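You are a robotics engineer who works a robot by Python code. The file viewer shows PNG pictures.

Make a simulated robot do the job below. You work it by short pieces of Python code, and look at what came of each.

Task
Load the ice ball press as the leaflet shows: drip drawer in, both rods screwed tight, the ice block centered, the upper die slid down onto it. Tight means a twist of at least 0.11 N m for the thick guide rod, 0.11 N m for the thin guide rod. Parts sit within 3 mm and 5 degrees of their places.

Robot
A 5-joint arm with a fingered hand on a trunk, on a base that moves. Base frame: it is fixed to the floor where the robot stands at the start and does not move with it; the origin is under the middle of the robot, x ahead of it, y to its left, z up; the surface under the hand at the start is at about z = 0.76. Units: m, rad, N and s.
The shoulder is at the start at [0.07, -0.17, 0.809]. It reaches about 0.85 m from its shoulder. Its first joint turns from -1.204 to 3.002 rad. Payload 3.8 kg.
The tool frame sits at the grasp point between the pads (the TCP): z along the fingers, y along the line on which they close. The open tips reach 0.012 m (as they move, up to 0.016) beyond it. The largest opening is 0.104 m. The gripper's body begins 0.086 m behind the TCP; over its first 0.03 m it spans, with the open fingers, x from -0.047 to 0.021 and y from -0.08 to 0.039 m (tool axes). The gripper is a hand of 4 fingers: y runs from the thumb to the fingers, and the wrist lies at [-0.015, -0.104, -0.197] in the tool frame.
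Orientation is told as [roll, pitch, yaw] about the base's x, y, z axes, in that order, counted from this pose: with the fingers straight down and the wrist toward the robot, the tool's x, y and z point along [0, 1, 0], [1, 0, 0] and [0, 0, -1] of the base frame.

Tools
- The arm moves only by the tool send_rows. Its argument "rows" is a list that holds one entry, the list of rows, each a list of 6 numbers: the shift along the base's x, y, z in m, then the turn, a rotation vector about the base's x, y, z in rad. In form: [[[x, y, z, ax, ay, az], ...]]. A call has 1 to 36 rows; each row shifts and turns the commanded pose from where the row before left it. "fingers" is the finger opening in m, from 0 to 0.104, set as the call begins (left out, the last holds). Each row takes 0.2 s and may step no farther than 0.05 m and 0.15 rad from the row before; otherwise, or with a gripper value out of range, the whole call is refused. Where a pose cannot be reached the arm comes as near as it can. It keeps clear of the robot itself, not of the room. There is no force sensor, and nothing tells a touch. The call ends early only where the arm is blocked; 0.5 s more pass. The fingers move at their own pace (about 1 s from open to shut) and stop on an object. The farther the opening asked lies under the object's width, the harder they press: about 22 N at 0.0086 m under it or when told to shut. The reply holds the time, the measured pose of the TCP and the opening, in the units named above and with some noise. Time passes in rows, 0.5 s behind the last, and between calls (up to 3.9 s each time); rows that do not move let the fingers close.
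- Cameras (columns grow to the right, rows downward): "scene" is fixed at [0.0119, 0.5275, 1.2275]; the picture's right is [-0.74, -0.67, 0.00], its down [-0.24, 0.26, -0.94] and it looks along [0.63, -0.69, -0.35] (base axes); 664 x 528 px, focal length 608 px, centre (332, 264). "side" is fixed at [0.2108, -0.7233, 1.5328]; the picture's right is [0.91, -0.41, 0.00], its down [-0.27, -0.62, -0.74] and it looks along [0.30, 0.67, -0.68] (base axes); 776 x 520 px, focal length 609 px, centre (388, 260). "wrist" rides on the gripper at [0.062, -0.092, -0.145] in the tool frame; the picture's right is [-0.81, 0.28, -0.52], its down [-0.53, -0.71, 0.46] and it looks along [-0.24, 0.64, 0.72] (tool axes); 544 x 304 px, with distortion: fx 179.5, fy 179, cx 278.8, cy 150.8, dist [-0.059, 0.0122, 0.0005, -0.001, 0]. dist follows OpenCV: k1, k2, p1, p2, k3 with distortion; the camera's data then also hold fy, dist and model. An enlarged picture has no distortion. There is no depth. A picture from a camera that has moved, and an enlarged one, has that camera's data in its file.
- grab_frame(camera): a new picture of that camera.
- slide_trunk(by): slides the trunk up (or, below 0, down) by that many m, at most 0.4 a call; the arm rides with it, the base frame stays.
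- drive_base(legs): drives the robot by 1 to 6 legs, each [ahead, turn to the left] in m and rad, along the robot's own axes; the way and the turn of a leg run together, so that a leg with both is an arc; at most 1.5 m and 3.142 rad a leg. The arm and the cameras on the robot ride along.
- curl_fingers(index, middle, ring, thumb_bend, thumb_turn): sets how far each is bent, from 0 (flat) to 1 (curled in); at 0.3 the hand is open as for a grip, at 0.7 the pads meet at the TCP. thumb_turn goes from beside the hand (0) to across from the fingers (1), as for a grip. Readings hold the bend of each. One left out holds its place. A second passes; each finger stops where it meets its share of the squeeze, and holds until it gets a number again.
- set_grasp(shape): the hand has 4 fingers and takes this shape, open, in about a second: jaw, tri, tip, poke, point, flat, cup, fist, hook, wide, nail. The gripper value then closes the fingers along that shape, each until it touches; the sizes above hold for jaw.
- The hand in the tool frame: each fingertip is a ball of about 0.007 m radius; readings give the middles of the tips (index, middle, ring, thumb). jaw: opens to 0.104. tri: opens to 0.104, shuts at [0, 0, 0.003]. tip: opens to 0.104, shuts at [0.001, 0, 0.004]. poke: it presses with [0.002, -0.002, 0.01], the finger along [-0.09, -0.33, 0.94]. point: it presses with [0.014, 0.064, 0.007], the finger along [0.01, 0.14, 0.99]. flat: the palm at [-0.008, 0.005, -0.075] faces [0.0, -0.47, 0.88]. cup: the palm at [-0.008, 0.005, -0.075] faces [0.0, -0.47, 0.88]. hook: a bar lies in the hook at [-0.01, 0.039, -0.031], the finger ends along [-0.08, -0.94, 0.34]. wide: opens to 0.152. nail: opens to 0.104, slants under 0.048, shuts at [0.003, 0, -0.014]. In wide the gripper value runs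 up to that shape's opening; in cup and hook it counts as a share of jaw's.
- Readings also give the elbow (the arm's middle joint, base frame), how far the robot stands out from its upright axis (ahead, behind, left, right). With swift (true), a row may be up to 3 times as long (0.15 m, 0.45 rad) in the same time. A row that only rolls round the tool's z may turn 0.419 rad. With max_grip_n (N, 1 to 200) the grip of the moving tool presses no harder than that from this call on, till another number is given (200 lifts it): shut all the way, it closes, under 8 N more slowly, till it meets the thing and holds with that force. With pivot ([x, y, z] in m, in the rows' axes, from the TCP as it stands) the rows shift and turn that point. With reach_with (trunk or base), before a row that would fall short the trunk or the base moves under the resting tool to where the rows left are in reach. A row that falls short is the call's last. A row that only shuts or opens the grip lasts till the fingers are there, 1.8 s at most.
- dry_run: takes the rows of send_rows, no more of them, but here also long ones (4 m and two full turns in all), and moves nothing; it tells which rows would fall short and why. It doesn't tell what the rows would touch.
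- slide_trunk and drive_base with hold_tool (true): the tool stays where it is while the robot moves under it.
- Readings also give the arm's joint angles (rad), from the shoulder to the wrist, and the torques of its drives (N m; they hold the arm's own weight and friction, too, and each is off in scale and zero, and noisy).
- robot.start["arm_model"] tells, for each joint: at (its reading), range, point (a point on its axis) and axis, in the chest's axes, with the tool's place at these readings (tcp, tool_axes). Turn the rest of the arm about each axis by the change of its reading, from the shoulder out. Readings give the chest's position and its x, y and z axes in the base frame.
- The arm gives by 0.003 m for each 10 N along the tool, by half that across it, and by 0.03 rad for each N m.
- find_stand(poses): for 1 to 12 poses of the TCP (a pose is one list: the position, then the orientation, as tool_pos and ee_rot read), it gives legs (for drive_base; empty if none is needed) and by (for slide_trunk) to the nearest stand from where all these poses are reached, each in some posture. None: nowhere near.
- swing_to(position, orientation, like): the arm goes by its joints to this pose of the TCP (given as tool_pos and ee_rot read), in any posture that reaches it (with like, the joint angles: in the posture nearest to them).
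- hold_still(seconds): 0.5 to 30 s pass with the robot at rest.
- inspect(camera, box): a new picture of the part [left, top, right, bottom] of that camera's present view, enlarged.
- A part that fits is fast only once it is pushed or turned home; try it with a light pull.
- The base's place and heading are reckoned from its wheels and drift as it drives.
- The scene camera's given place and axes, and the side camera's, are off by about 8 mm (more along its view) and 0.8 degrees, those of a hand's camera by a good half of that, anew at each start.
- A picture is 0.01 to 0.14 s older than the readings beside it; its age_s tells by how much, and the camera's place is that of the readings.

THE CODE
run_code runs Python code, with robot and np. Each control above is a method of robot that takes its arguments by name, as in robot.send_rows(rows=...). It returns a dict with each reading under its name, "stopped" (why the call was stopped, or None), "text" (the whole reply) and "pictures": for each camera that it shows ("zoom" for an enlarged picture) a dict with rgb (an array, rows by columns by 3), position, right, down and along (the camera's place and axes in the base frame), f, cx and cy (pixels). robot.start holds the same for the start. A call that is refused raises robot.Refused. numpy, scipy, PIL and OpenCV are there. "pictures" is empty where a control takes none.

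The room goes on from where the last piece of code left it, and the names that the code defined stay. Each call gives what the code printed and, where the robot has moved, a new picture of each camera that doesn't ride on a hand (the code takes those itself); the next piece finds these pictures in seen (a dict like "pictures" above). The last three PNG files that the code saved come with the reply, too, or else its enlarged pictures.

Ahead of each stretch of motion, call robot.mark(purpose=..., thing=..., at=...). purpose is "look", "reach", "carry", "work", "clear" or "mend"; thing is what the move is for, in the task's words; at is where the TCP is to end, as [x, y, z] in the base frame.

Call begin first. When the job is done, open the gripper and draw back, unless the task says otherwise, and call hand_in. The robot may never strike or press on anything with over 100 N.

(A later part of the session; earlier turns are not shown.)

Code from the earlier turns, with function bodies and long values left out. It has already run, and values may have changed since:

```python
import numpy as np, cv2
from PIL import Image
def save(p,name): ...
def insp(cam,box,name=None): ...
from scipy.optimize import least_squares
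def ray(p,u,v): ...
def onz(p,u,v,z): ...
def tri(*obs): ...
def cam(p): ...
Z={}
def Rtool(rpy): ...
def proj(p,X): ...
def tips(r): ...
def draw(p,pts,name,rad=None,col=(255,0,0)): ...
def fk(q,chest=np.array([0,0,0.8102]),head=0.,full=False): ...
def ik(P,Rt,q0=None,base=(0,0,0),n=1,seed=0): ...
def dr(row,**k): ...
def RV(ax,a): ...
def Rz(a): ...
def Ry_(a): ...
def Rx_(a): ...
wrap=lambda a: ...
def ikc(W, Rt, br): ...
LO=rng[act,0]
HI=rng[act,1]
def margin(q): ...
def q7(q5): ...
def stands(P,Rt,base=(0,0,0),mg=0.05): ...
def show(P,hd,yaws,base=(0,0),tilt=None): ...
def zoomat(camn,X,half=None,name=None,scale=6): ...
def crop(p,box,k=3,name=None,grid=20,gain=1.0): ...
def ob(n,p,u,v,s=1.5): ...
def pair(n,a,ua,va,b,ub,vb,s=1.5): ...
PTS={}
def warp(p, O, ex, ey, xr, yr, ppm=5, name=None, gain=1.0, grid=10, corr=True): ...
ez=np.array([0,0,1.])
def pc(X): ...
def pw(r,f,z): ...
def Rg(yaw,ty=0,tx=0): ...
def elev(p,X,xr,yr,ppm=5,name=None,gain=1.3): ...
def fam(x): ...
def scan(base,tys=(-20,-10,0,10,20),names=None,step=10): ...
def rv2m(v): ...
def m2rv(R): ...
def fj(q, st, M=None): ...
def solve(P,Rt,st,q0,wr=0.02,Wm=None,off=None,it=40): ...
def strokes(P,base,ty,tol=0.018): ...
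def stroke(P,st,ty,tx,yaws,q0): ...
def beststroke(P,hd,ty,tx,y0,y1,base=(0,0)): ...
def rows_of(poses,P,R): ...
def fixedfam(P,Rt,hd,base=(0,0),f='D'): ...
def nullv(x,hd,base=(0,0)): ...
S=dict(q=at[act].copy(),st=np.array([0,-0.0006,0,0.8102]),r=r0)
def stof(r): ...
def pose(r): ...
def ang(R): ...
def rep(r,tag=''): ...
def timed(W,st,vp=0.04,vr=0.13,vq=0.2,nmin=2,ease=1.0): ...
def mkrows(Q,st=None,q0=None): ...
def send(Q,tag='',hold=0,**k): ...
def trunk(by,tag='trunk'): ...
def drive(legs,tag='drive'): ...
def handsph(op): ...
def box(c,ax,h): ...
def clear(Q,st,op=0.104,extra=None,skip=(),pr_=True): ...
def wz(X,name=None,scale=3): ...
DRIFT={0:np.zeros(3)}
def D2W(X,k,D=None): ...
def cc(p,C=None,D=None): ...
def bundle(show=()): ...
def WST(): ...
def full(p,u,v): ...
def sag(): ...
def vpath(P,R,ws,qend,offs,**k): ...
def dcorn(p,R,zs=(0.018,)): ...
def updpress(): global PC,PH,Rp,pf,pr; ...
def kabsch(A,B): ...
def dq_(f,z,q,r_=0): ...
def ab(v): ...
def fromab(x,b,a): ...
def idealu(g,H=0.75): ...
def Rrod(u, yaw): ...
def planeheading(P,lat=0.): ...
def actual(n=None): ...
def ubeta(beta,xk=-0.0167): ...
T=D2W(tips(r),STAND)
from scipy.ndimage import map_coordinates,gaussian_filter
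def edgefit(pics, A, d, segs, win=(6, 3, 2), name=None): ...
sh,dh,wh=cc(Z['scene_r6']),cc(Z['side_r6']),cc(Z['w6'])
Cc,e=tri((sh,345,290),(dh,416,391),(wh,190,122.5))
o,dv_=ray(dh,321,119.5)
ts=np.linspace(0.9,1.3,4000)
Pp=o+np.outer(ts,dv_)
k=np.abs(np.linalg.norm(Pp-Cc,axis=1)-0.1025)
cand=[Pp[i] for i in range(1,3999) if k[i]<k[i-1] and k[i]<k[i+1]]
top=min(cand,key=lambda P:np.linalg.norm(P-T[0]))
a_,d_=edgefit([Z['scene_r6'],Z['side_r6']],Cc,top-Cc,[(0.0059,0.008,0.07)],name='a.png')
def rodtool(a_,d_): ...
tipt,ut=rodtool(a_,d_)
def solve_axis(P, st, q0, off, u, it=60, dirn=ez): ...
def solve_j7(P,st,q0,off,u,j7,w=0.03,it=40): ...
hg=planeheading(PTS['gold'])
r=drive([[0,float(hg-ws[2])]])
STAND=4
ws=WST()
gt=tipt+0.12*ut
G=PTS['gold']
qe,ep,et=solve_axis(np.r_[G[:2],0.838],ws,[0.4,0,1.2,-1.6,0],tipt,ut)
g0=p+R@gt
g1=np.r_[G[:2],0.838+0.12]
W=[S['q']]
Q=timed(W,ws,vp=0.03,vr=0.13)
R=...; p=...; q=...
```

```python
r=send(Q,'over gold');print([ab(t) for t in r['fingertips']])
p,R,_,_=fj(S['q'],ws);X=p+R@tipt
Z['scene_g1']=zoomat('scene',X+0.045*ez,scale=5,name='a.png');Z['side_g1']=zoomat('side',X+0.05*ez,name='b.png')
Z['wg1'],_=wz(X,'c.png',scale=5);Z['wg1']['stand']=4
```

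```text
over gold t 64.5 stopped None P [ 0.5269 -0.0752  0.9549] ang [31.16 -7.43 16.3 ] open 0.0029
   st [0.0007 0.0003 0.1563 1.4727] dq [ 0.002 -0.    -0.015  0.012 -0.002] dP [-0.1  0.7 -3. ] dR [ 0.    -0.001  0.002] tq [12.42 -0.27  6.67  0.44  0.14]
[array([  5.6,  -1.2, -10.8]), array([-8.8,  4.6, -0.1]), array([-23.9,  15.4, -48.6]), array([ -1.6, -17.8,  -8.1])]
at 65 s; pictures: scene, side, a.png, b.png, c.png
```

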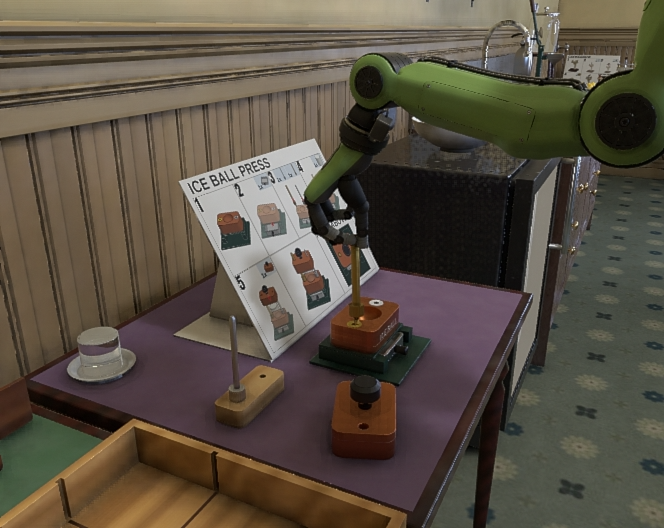

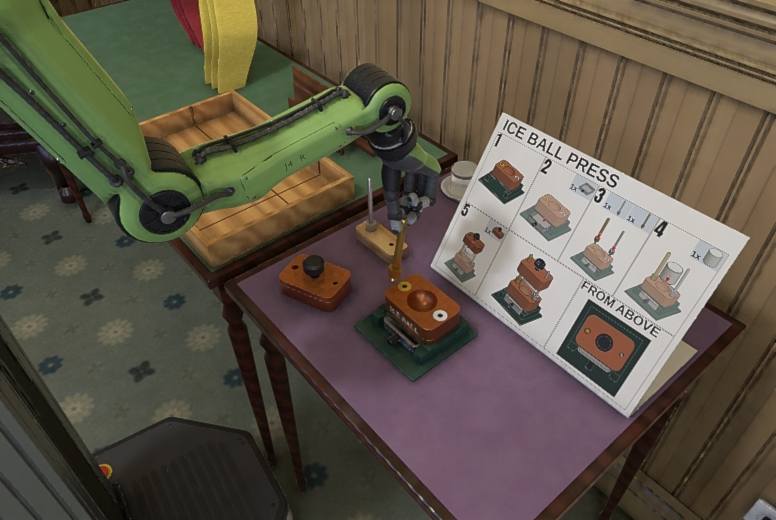

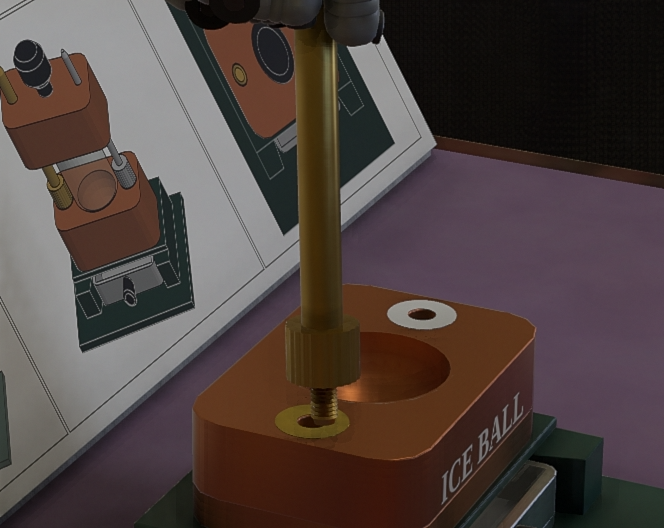

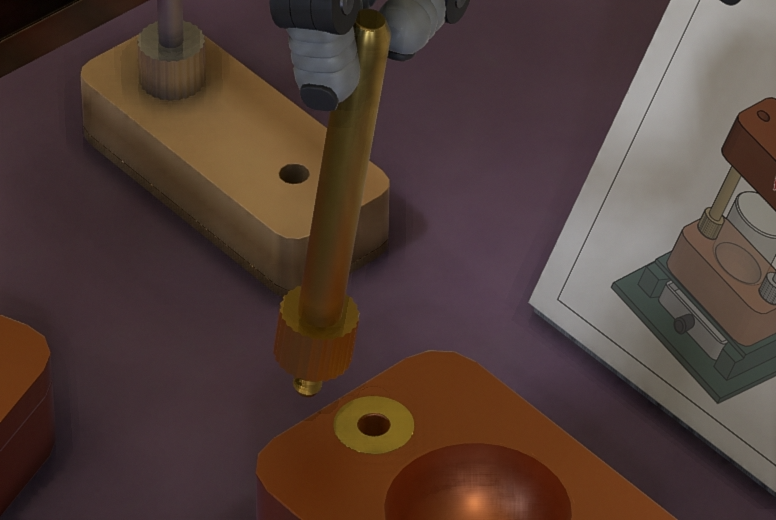

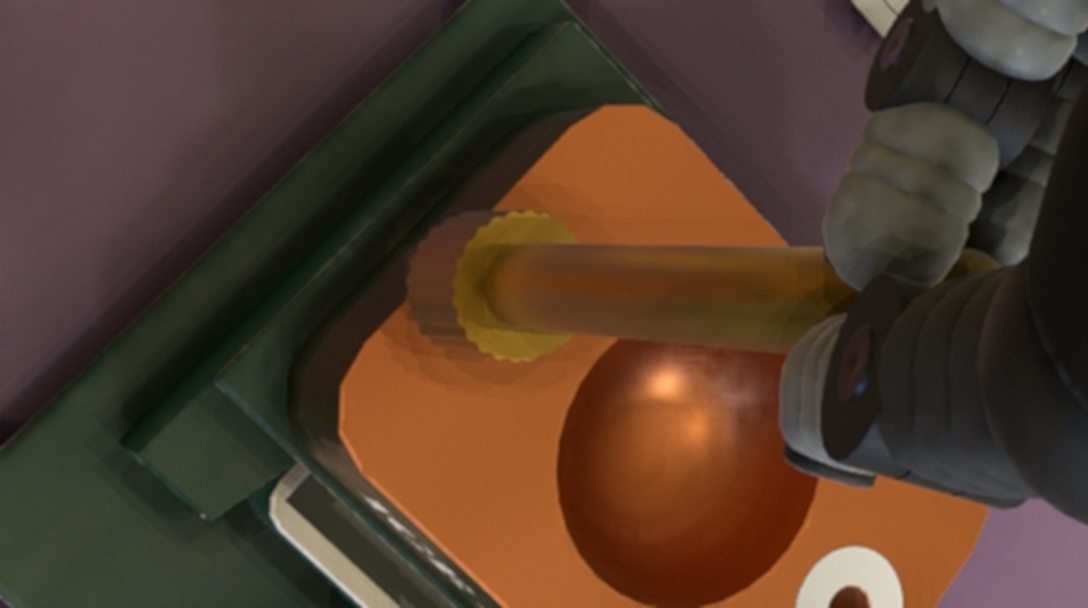

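```python
sh,dh=cc(Z['scene_g1']),cc(Z['side_g1'])
Gm,e=tri((sh,312,421),(dh,374,424.5));print('hole',Gm,e,PTS['gold'])
Cc,e=tri((sh,322,326),(dh,319,314));print(Cc,e)
def toponray(c,u,v,Cc,near,Lr=0.1025):
    o,dv_=ray(c,u,v);b=(Cc-o)@dv_;h=np.sqrt(max(0,Lr**2-np.sum((Cc-o)**2)+b*b));return min([o+(b-h)*dv_,o+(b+h)*dv_],key=lambda P:np.linalg.norm(P-near))
T=D2W(tips(r),STAND);top=toponray(dh,371,18,Cc,T[0])
a_,d_=edgefit([Z['scene_g1'],Z['side_g1']],Cc,top-Cc,[(0.0059,0.008,0.08)],name='a.png');print(a_,d_,'top',top,a_+0.1025*d_)
print('stub end',tri((sh,325,420),(dh,306,389)),a_-0.028*d_)
def gripinfo(a_,d_):
    p,R=actual();T=D2W(tips(S['r']),STAND);uu=R.T@d_
    print('top',ab(R.T@(a_+0.1025*d_-p)),'u',uu,'beta',np.degrees(np.arctan2(-uu[1],-uu[2])).round(1),[(round(1000*(0.1025-(t-a_)@d_),1),round(1000*np.linalg.norm(np.cross(t-a_,d_)),1)) for t in T[[0,1,3]]])
gripinfo(a_,d_)
pz=zoomat('scene',T[3]);u_,v_=proj(cc(pz),T[3])[0].astype(int);_=crop(pz,(u_-150,v_-110,u_+70,v_+60),4,'b.png',gain=2.2)
pz=zoomat('side',T[3]);u_,v_=proj(cc(pz),T[3])[0].astype(int);_=crop(pz,(u_-70,v_-110,u_+150,v_+60),4,'c.png',gain=1.8)
```

```text
hole [ 0.5249 -0.0912  0.8256] [np.float64(0.0), np.float64(0.0)] [ 0.5247 -0.0912  0.8257]
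[ 0.5129 -0.0812  0.8635] [np.float64(0.2), np.float64(0.2)]
edge fit n [70, 69] med 0.48
[ 0.5129 -0.0812  0.8636] [ 0.1057 -0.0553  0.9929] top [ 0.5241 -0.0869  0.9653] [ 0.5237 -0.0869  0.9653]
stub end (array([ 0.5099, -0.0796,  0.8352]), [np.float64(0.3), np.float64(0.3)]) [ 0.5099 -0.0797  0.8358]
top [ -4.8  -0.9 -10.9] u [-0.2288 -0.2122 -0.9501] beta 12.6 [(np.float64(2.6), np.float64(10.0)), (np.float64(6.4), np.float64(11.0)), (np.float64(10.0), np.float64(14.2))]
at 65 s; pictures: a.png, b.png, c.png
```

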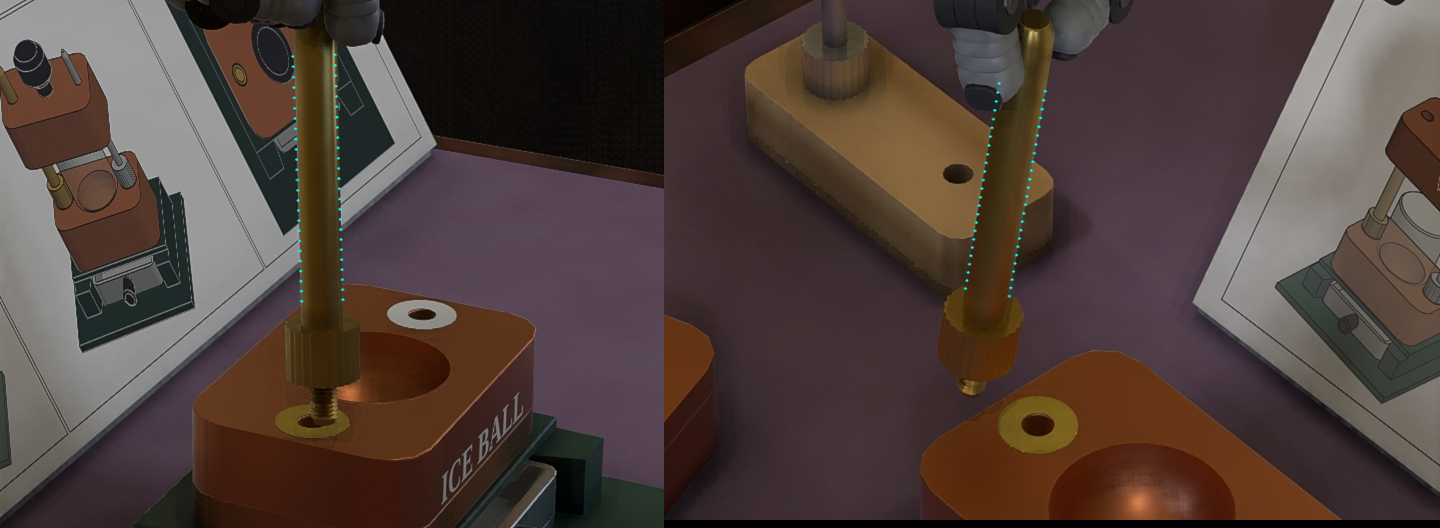

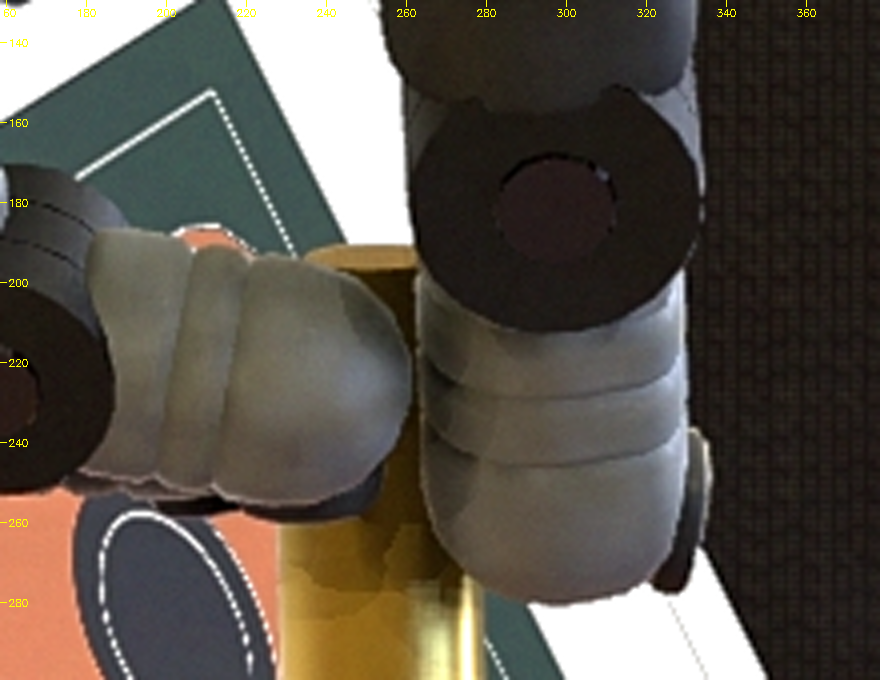

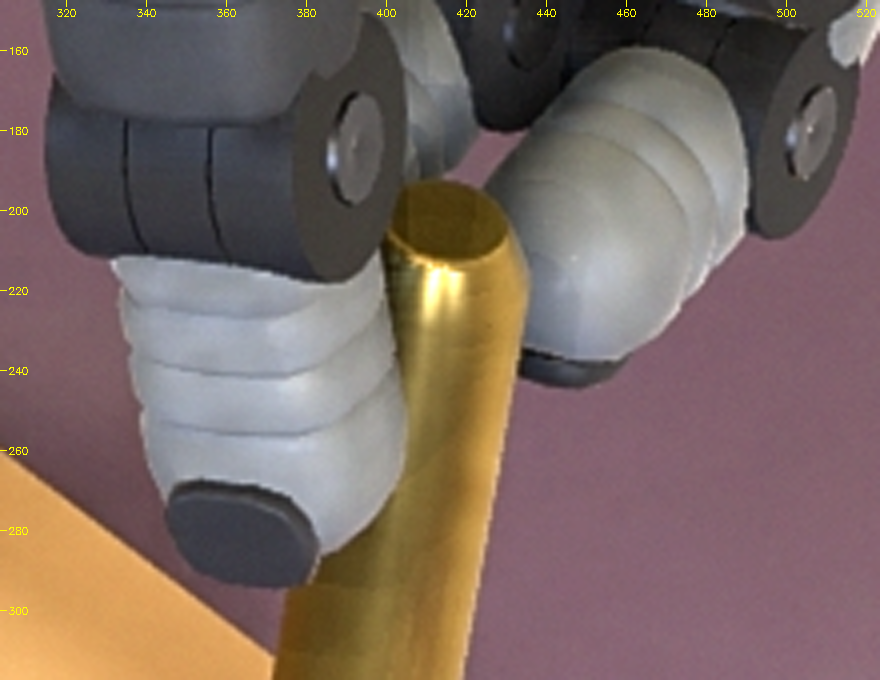

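```python
tipt,ut=rodtool(a_,d_)
qe,ep,et=solve_axis(np.r_[Gm[:2],0.8283],ws,S['q'],tipt,ut);print(qe,ep,et,S['q'])
qm,_,_=solve_axis(np.r_[Gm[:2],0.834],ws,qe,tipt,ut)
Q=timed([S['q'],S['q']+(qm-S['q'])*0.7,qe],ws,vp=0.012,vr=0.08);print(len(Q),[pc(fj(q,ws)[0]+fj(q,ws)[1]@tipt).round(1) for q in Q])
r=send(Q,'align');print([ab(t) for t in r['fingertips']])
def lookrod(H,rad,key,init=None,smax=0.075):
    p,R,_,_=fj(S['q'],WST());X=p+R@tipt;dd=R@ut
    if init is not None:X,dd=init
    Z['scene_'+key]=zoomat('scene',X+0.05*dd,scale=5);Z['side_'+key]=zoomat('side',X+0.055*dd)
    a,d=edgefit([Z['scene_'+key],Z['side_'+key]],X+0.028*dd,dd,[(rad,0.008,smax)],win=(12,5,2),name='a.png')
    e=a-0.028*d;print('stub',e,'off hole',(1000*(e-H)).round(1),'dir',d,'tilt',np.degrees(np.arccos(d[2])).round(1))
    return a,d
a_,d_=lookrod(Gm,0.0059,'g2')
def holeviews(H):
    A=zoomat('scene',H+0.01*ez);B=zoomat('side',H+0.01*ez);o=[]
    for p in(A,B):
        u_,v_=proj(cc(p),H)[0].astype(int);o.append(crop(p,(u_-70,v_-130,u_+70,v_+40),4,None,gain=1.8))
    Image.fromarray(np.hstack(o)).save('b.png');return A,B
A,B=holeviews(Gm)
```

```text
[ 0.1686 -0.0244  1.581  -1.2702 -0.5692] [-0. -0. -0.] 0.0 [ 0.2349 -0.021   1.5351 -1.389  -0.4082]
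5 [array([-55.7,  -9.8, 836.6]), array([-52.3,  -6.8, 837.3]), array([-47.2,  -3.4, 834.6]), array([-43.8,  -1.6, 830.3]), array([-42.1,   0.1, 828.3])]
align t 65.9 stopped None P [ 0.529  -0.079   0.9475] ang [ 38.61 -13.09  12.65] open 0.0029
   st [0.0009 0.0005 0.1563 1.4727] dq [ 0.006 -0.002 -0.019  0.012  0.   ] dP [ 0.5  1.  -3.9] dR [ 0.002  0.001 -0.   ] tq [10.71 -0.18  7.42  0.54  0.11]
[array([ 5.4, -1.8, -9.6]), array([-8.8,  4.6, -0.1]), array([-23.9,  15.4, -48.6]), array([ -1.6, -17.8,  -8.1])]
edge fit n [65, 64] med 0.47
stub [ 0.5223 -0.0886  0.8283] off hole [-2.6  2.7  2.7] dir [ 0.0216 -0.0213  0.9995] tilt 1.7
at 66 s; pictures: scene, side, a.png, b.png
```

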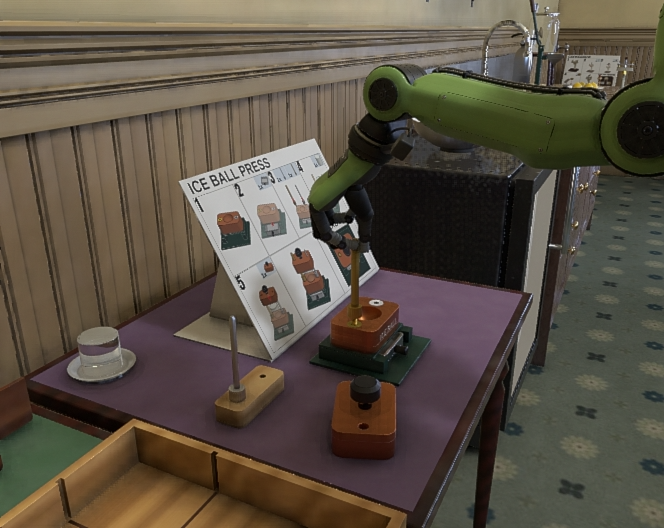

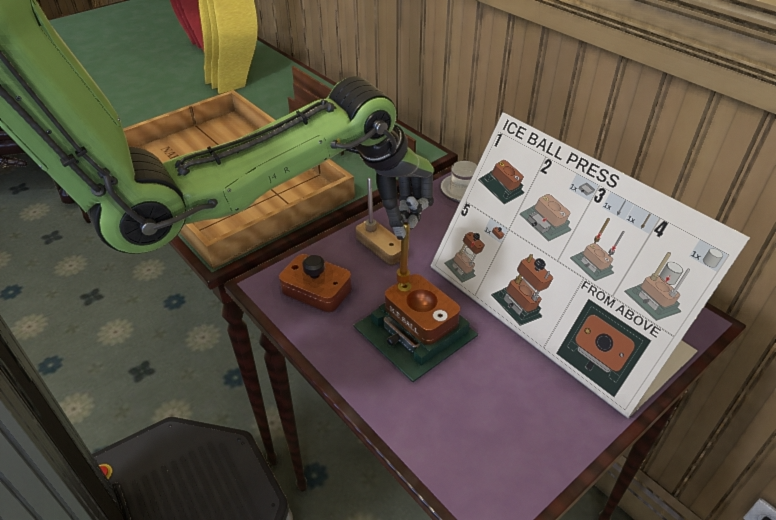

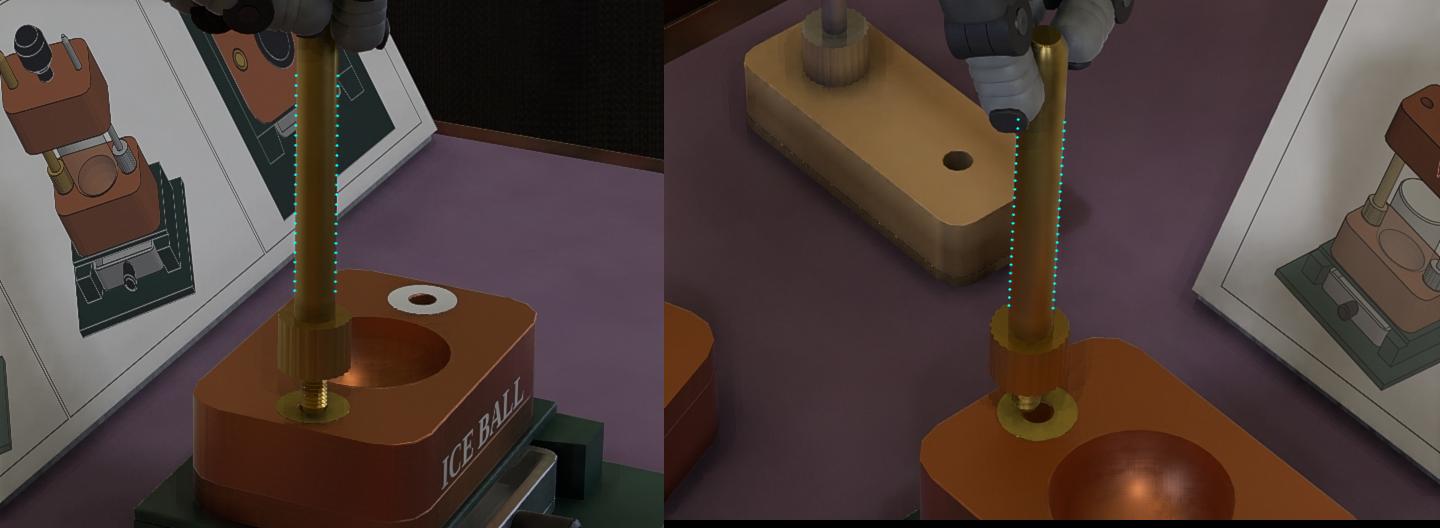

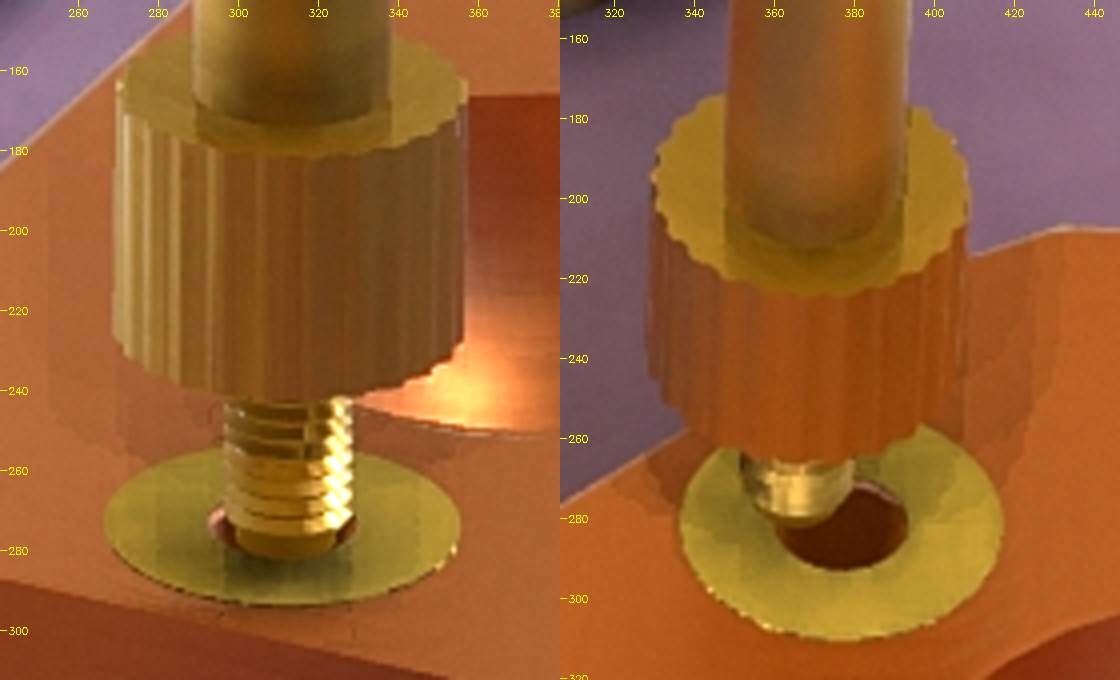

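```python
E,e=tri((cc(A),312,276),(cc(B),367,276));H,e2=tri((cc(A),311,272.7),(cc(B),377,281.5));print(E,e,H,e2,1000*(E-H))
p,R,_,_=fj(S['q'],ws);tipt=R.T@(E-p);ut=R.T@d_
qe,ep,er=solve(H+0.0018*ez,R,ws,S['q'],off=tipt);print(np.degrees(er))
r=send([S['q']+(qe-S['q'])*0.6,qe],'shift');print([ab(t) for t in r['fingertips']])
a_,d_=lookrod(H,0.0059,'g3');A,B=holeviews(H)
```

```text
[ 0.5227 -0.0889  0.8266] [np.float64(0.0), np.float64(0.0)] [ 0.5248 -0.0912  0.8258] [np.float64(0.2), np.float64(0.2)] [-2.0763  2.2543  0.7536]
[-0.188  -0.0279 -0.0672]
shift t 66.6 stopped None P [ 0.531  -0.0813  0.9474] ang [ 38.6  -13.2   12.78] open 0.0029
   st [0.001  0.0004 0.1563 1.4727] dq [ 0.004 -0.002 -0.019  0.012  0.001] dP [ 0.4  0.6 -5.1] dR [0.002 0.002 0.001] tq [11.65  0.9   7.44  0.41  0.13]
[array([ 5.4, -1.8, -9.6]), array([-8.8,  4.6, -0.1]), array([-23.9,  15.4, -48.6]), array([ -1.6, -17.8,  -8.1])]
edge fit n [63, 64] med 0.41
stub [ 0.5248 -0.0911  0.8276] off hole [0.  0.  1.8] dir [ 0.0168 -0.0108  0.9998] tilt 1.1
at 67 s; pictures: scene, side, a.png, b.png
```

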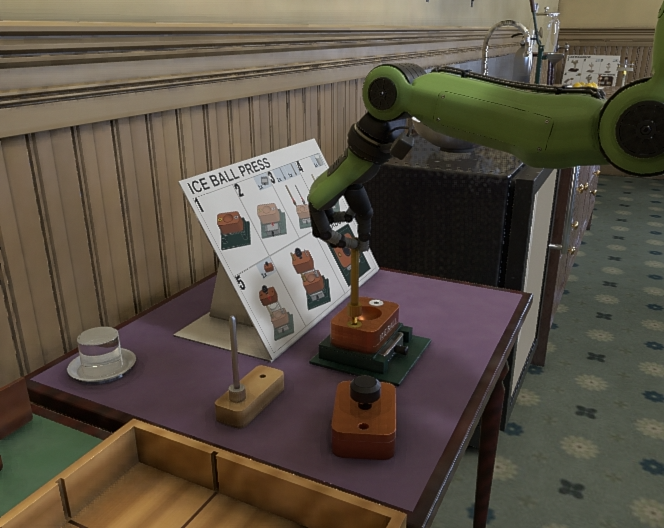

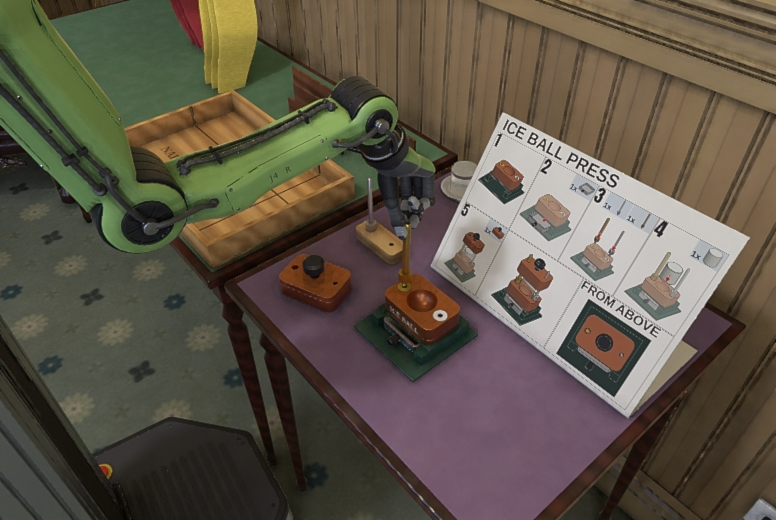

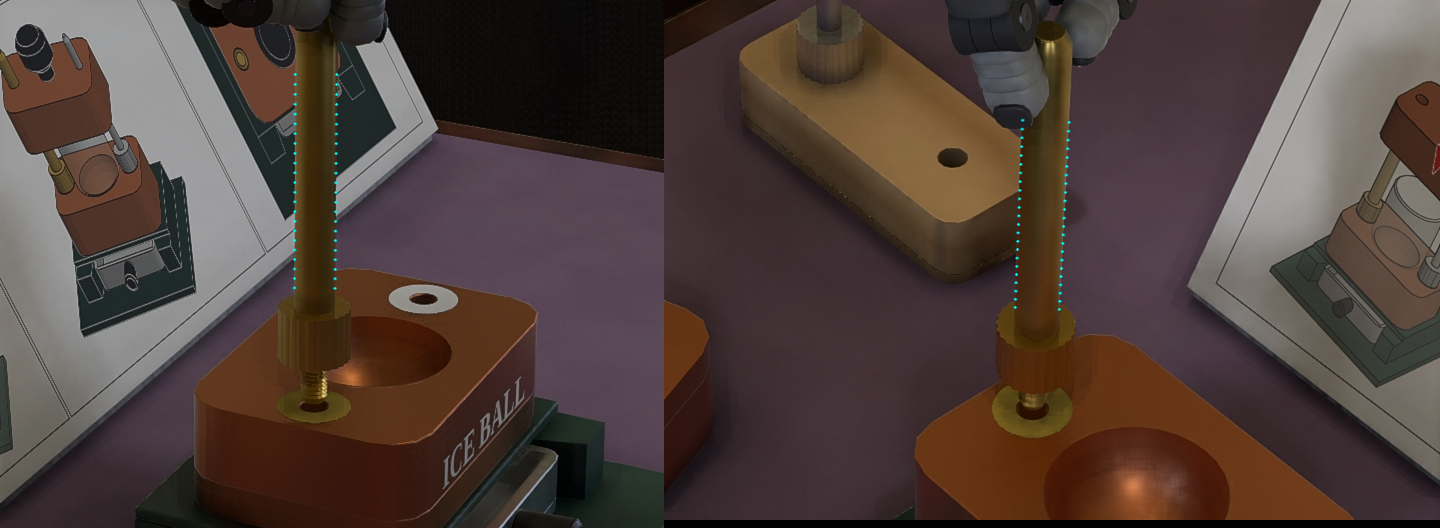

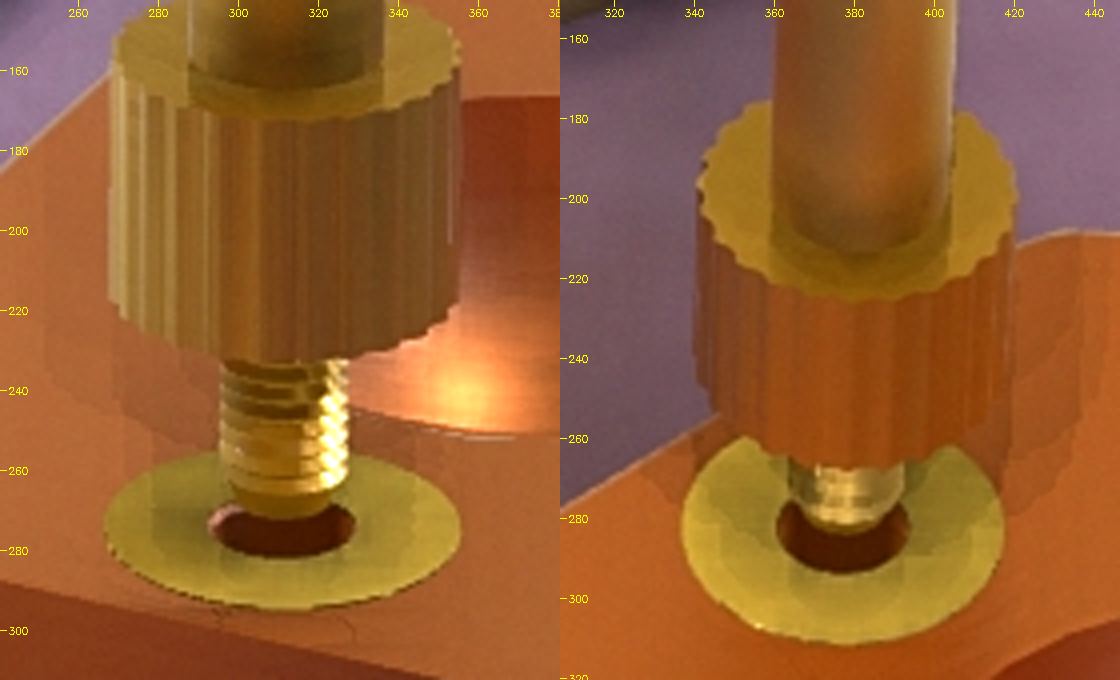

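```python
p,R,_,_=fj(S['q'],ws);tipt,ut=rodtool(a_,d_);gt=tipt+0.12*ut;g0=p+R@gt
q=S['q'];Q=[]
for dz,k in((0.002,0),(0.004,0.1),(0.006,0.5),(0.008,0.9),(0.0095,1.0)):
    q,ep,er=solve(np.r_[g0[:2]+k*(H[:2]-g0[:2]),g0[2]-dz],R,ws,q,off=gt);Q.append(q)
robot.mark(purpose='work',thing='thick guide rod',at=[float(v) for v in fj(Q[-1],ws)[0]])
r=send(Q,'insert');print([ab(t) for t in r['fingertips']])
a_,d_=lookrod(H,0.0059,'g4');A,B=holeviews(H)
```

```text
insert t 67.8 stopped None P [ 0.5305 -0.0798  0.9427] ang [ 38.46 -13.44  12.44] open 0.0041
   st [-0.0012 -0.0009  0.1563  1.4727] dq [ 0.009 -0.001 -0.013  0.007  0.   ] dP [ 4.1  2.2 -0.3] dR [ 0.    -0.005 -0.002] tq [7.87 0.34 4.27 0.04 0.13]
[array([  5.4,  -0.6, -10.8]), array([-8.7,  4.9, -2.4]), array([-23.9,  15.4, -48.6]), array([ -2.3, -18.9,  -8. ])]
edge fit n [68, 67] med 0.35
stub [ 0.5261 -0.0899  0.8181] off hole [ 1.3  1.2 -7.7] dir [-0.0046 -0.0176  0.9998] tilt 1.0
at 68 s; pictures: scene, side, a.png, b.png
```

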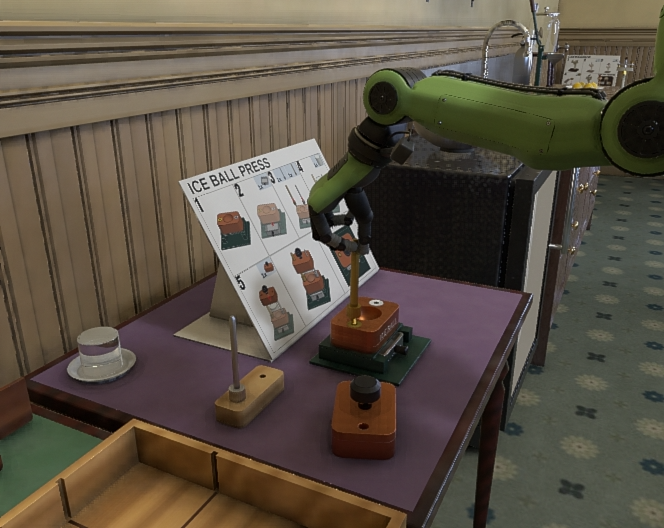

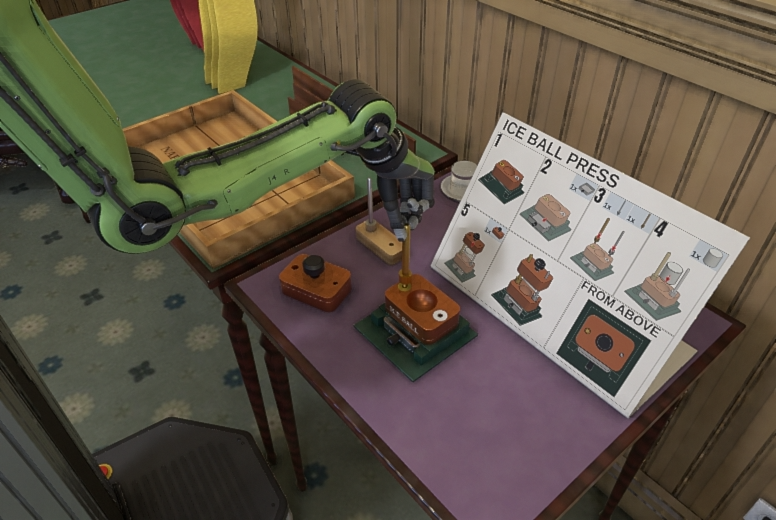

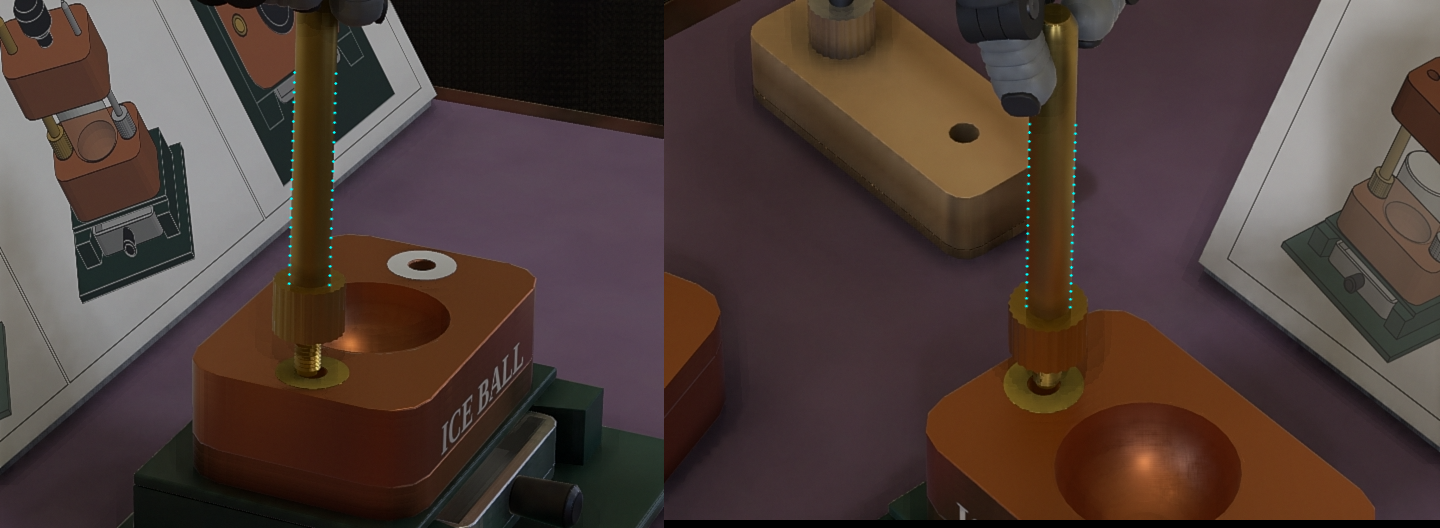

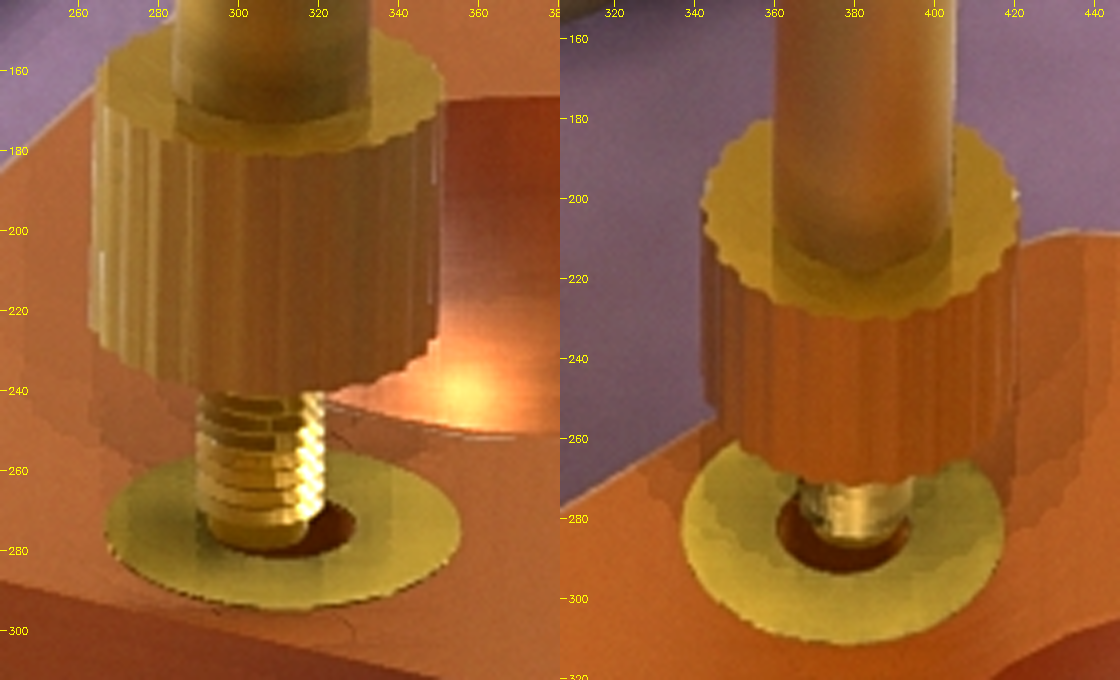

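```python
p,R,_,_=fj(S['q'],ws)
qe,ep,er=solve(p+np.array([-0.0003,-0.0008,0.0058]),R,ws,S['q'])
robot.mark(purpose='mend',thing='thick guide rod',at=[float(v) for v in fj(qe,ws)[0]])
r=send([S['q']+(qe-S['q'])*0.6,qe],'ease');print([ab(t) for t in r['fingertips']])
a_,d_=lookrod(H,0.0059,'g5',init=(H+0.001*ez,d_));A,B=holeviews(H)
```

```text
ease t 68.6 stopped None P [ 0.5302 -0.0811  0.9444] ang [ 38.62 -13.21  12.6 ] open 0.0041
   st [-0.0001 -0.0014  0.1564  1.4718] dq [ 0.006 -0.001 -0.021  0.016  0.002] dP [ 3.   2.1 -3.5] dR [ 0.003 -0.     0.001] tq [11.18 -0.02  7.66  0.36  0.1 ]
[array([ 5.1, -0.7, -9.8]), array([-9. ,  4.6, -2.1]), array([-23.9,  15.4, -48.6]), array([ -1.5, -18.5,  -7.3])]
edge fit n [63, 60] med 0.27
stub [ 0.526  -0.0901  0.8268] off hole [1.2 1.1 1. ] dir [-0.0075 -0.0269  0.9996] tilt 1.6
at 69 s; pictures: scene, side, a.png, b.png
```

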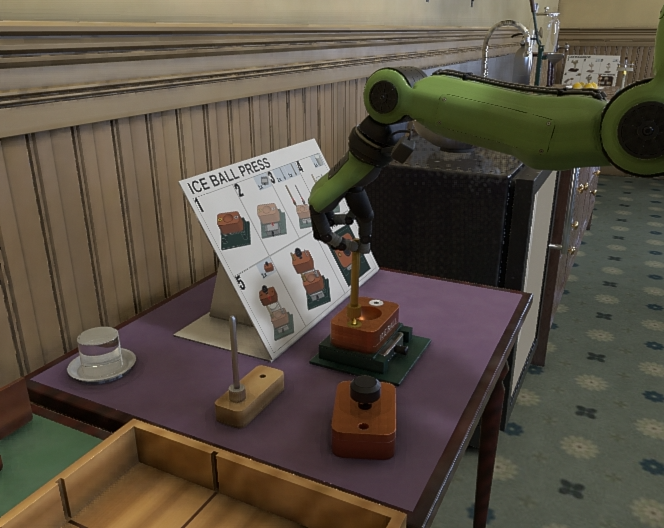

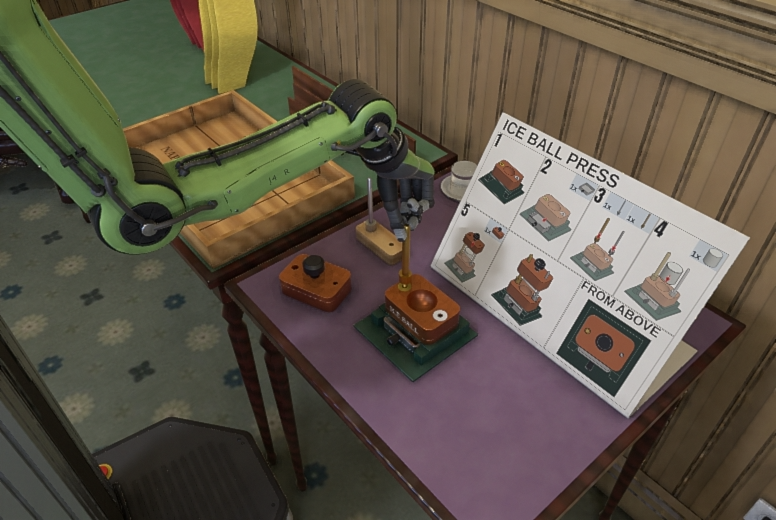

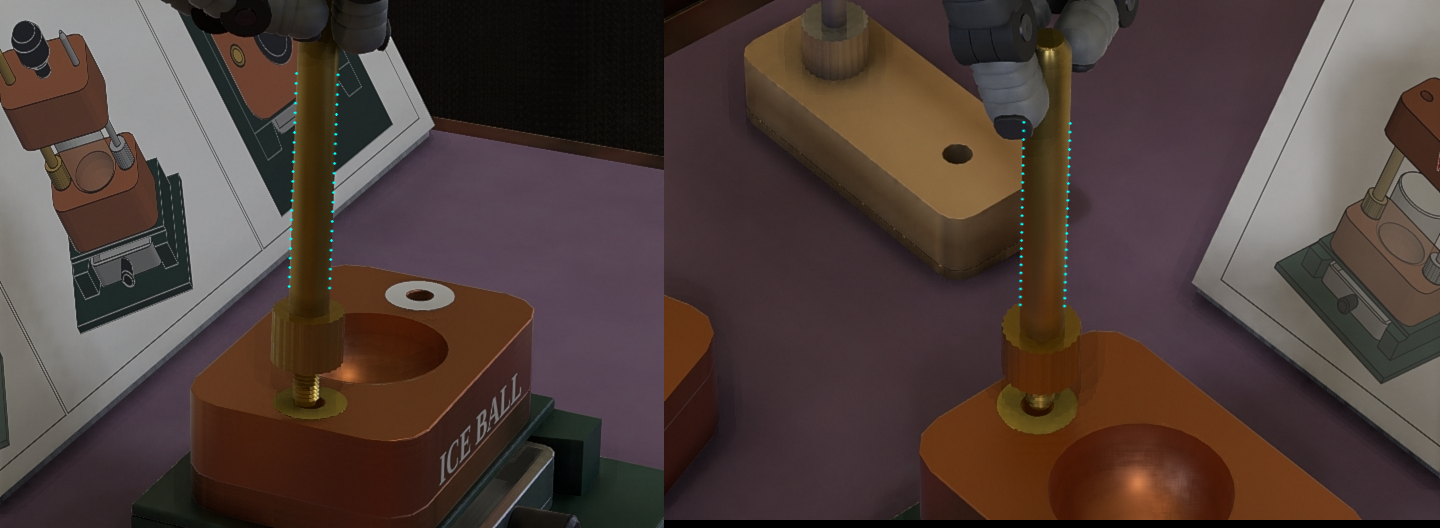

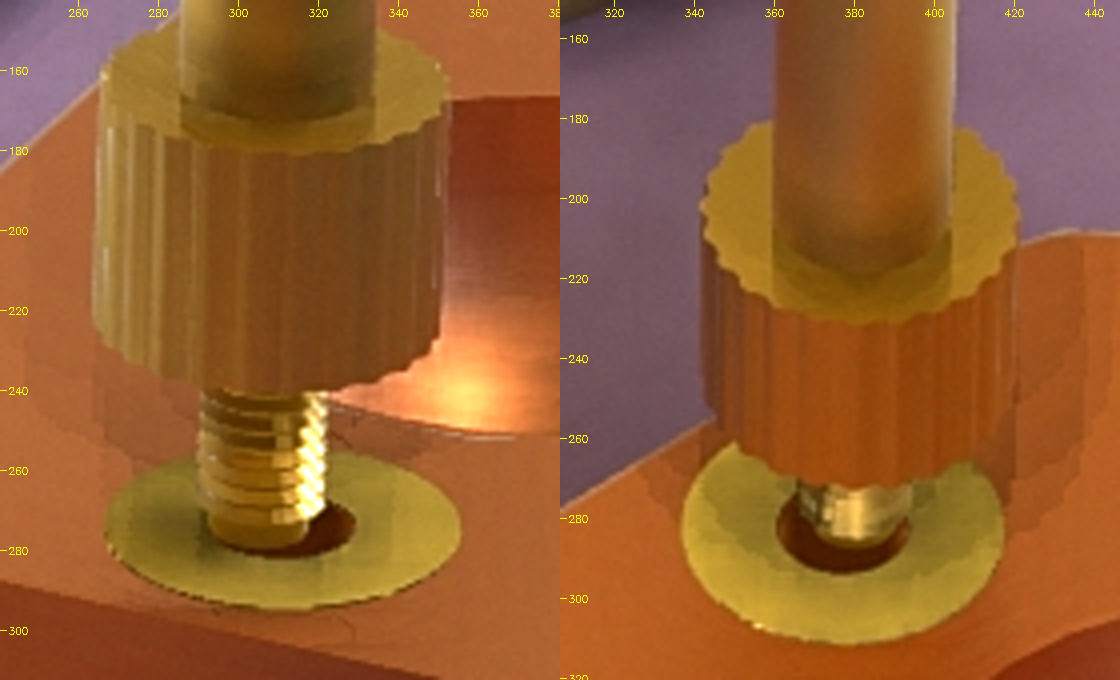

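```python
def nudge(d,tag='nudge',n=2,off=None,**k):
    ws=WST();p,R,_,_=fj(S['q'],ws);o=np.zeros(3) if off is None else R@off
    qe,ep,er=solve(p+o+np.array(d)*1e-3,R,ws,S['q'],off=off)
    return send([S['q']+(qe-S['q'])*(i+1)/n for i in range(n)],tag,**k)
r=nudge([-0.9,-0.3,1.4],off=tipt);print([ab(t) for t in r['fingertips']])
a_,d_=lookrod(H,0.0059,'g6',init=(H+0.001*ez,d_));A,B=holeviews(H)
```

```text
nudge t 69.4 stopped None P [ 0.529  -0.0811  0.946 ] ang [ 38.59 -13.1   12.59] open 0.0041
   st [ 0.     -0.0013  0.1563  1.4719] dq [ 0.005 -0.002 -0.019  0.016 -0.   ] dP [ 2.6  2.4 -3.4] dR [0.004 0.001 0.001] tq [10.47  0.28  7.55  0.45  0.15]
[array([ 5.1, -0.7, -9.8]), array([-9.8,  4.7, -1.8]), array([-23.9,  15.4, -48.6]), array([ -1.5, -18.5,  -7.3])]
edge fit n [63, 64] med 0.47
stub [ 0.5194 -0.0899  0.8268] off hole [-5.4  1.3  1. ] dir [ 0.0371 -0.0237  0.999 ] tilt 2.5
at 69 s; pictures: scene, side, a.png, b.png
```

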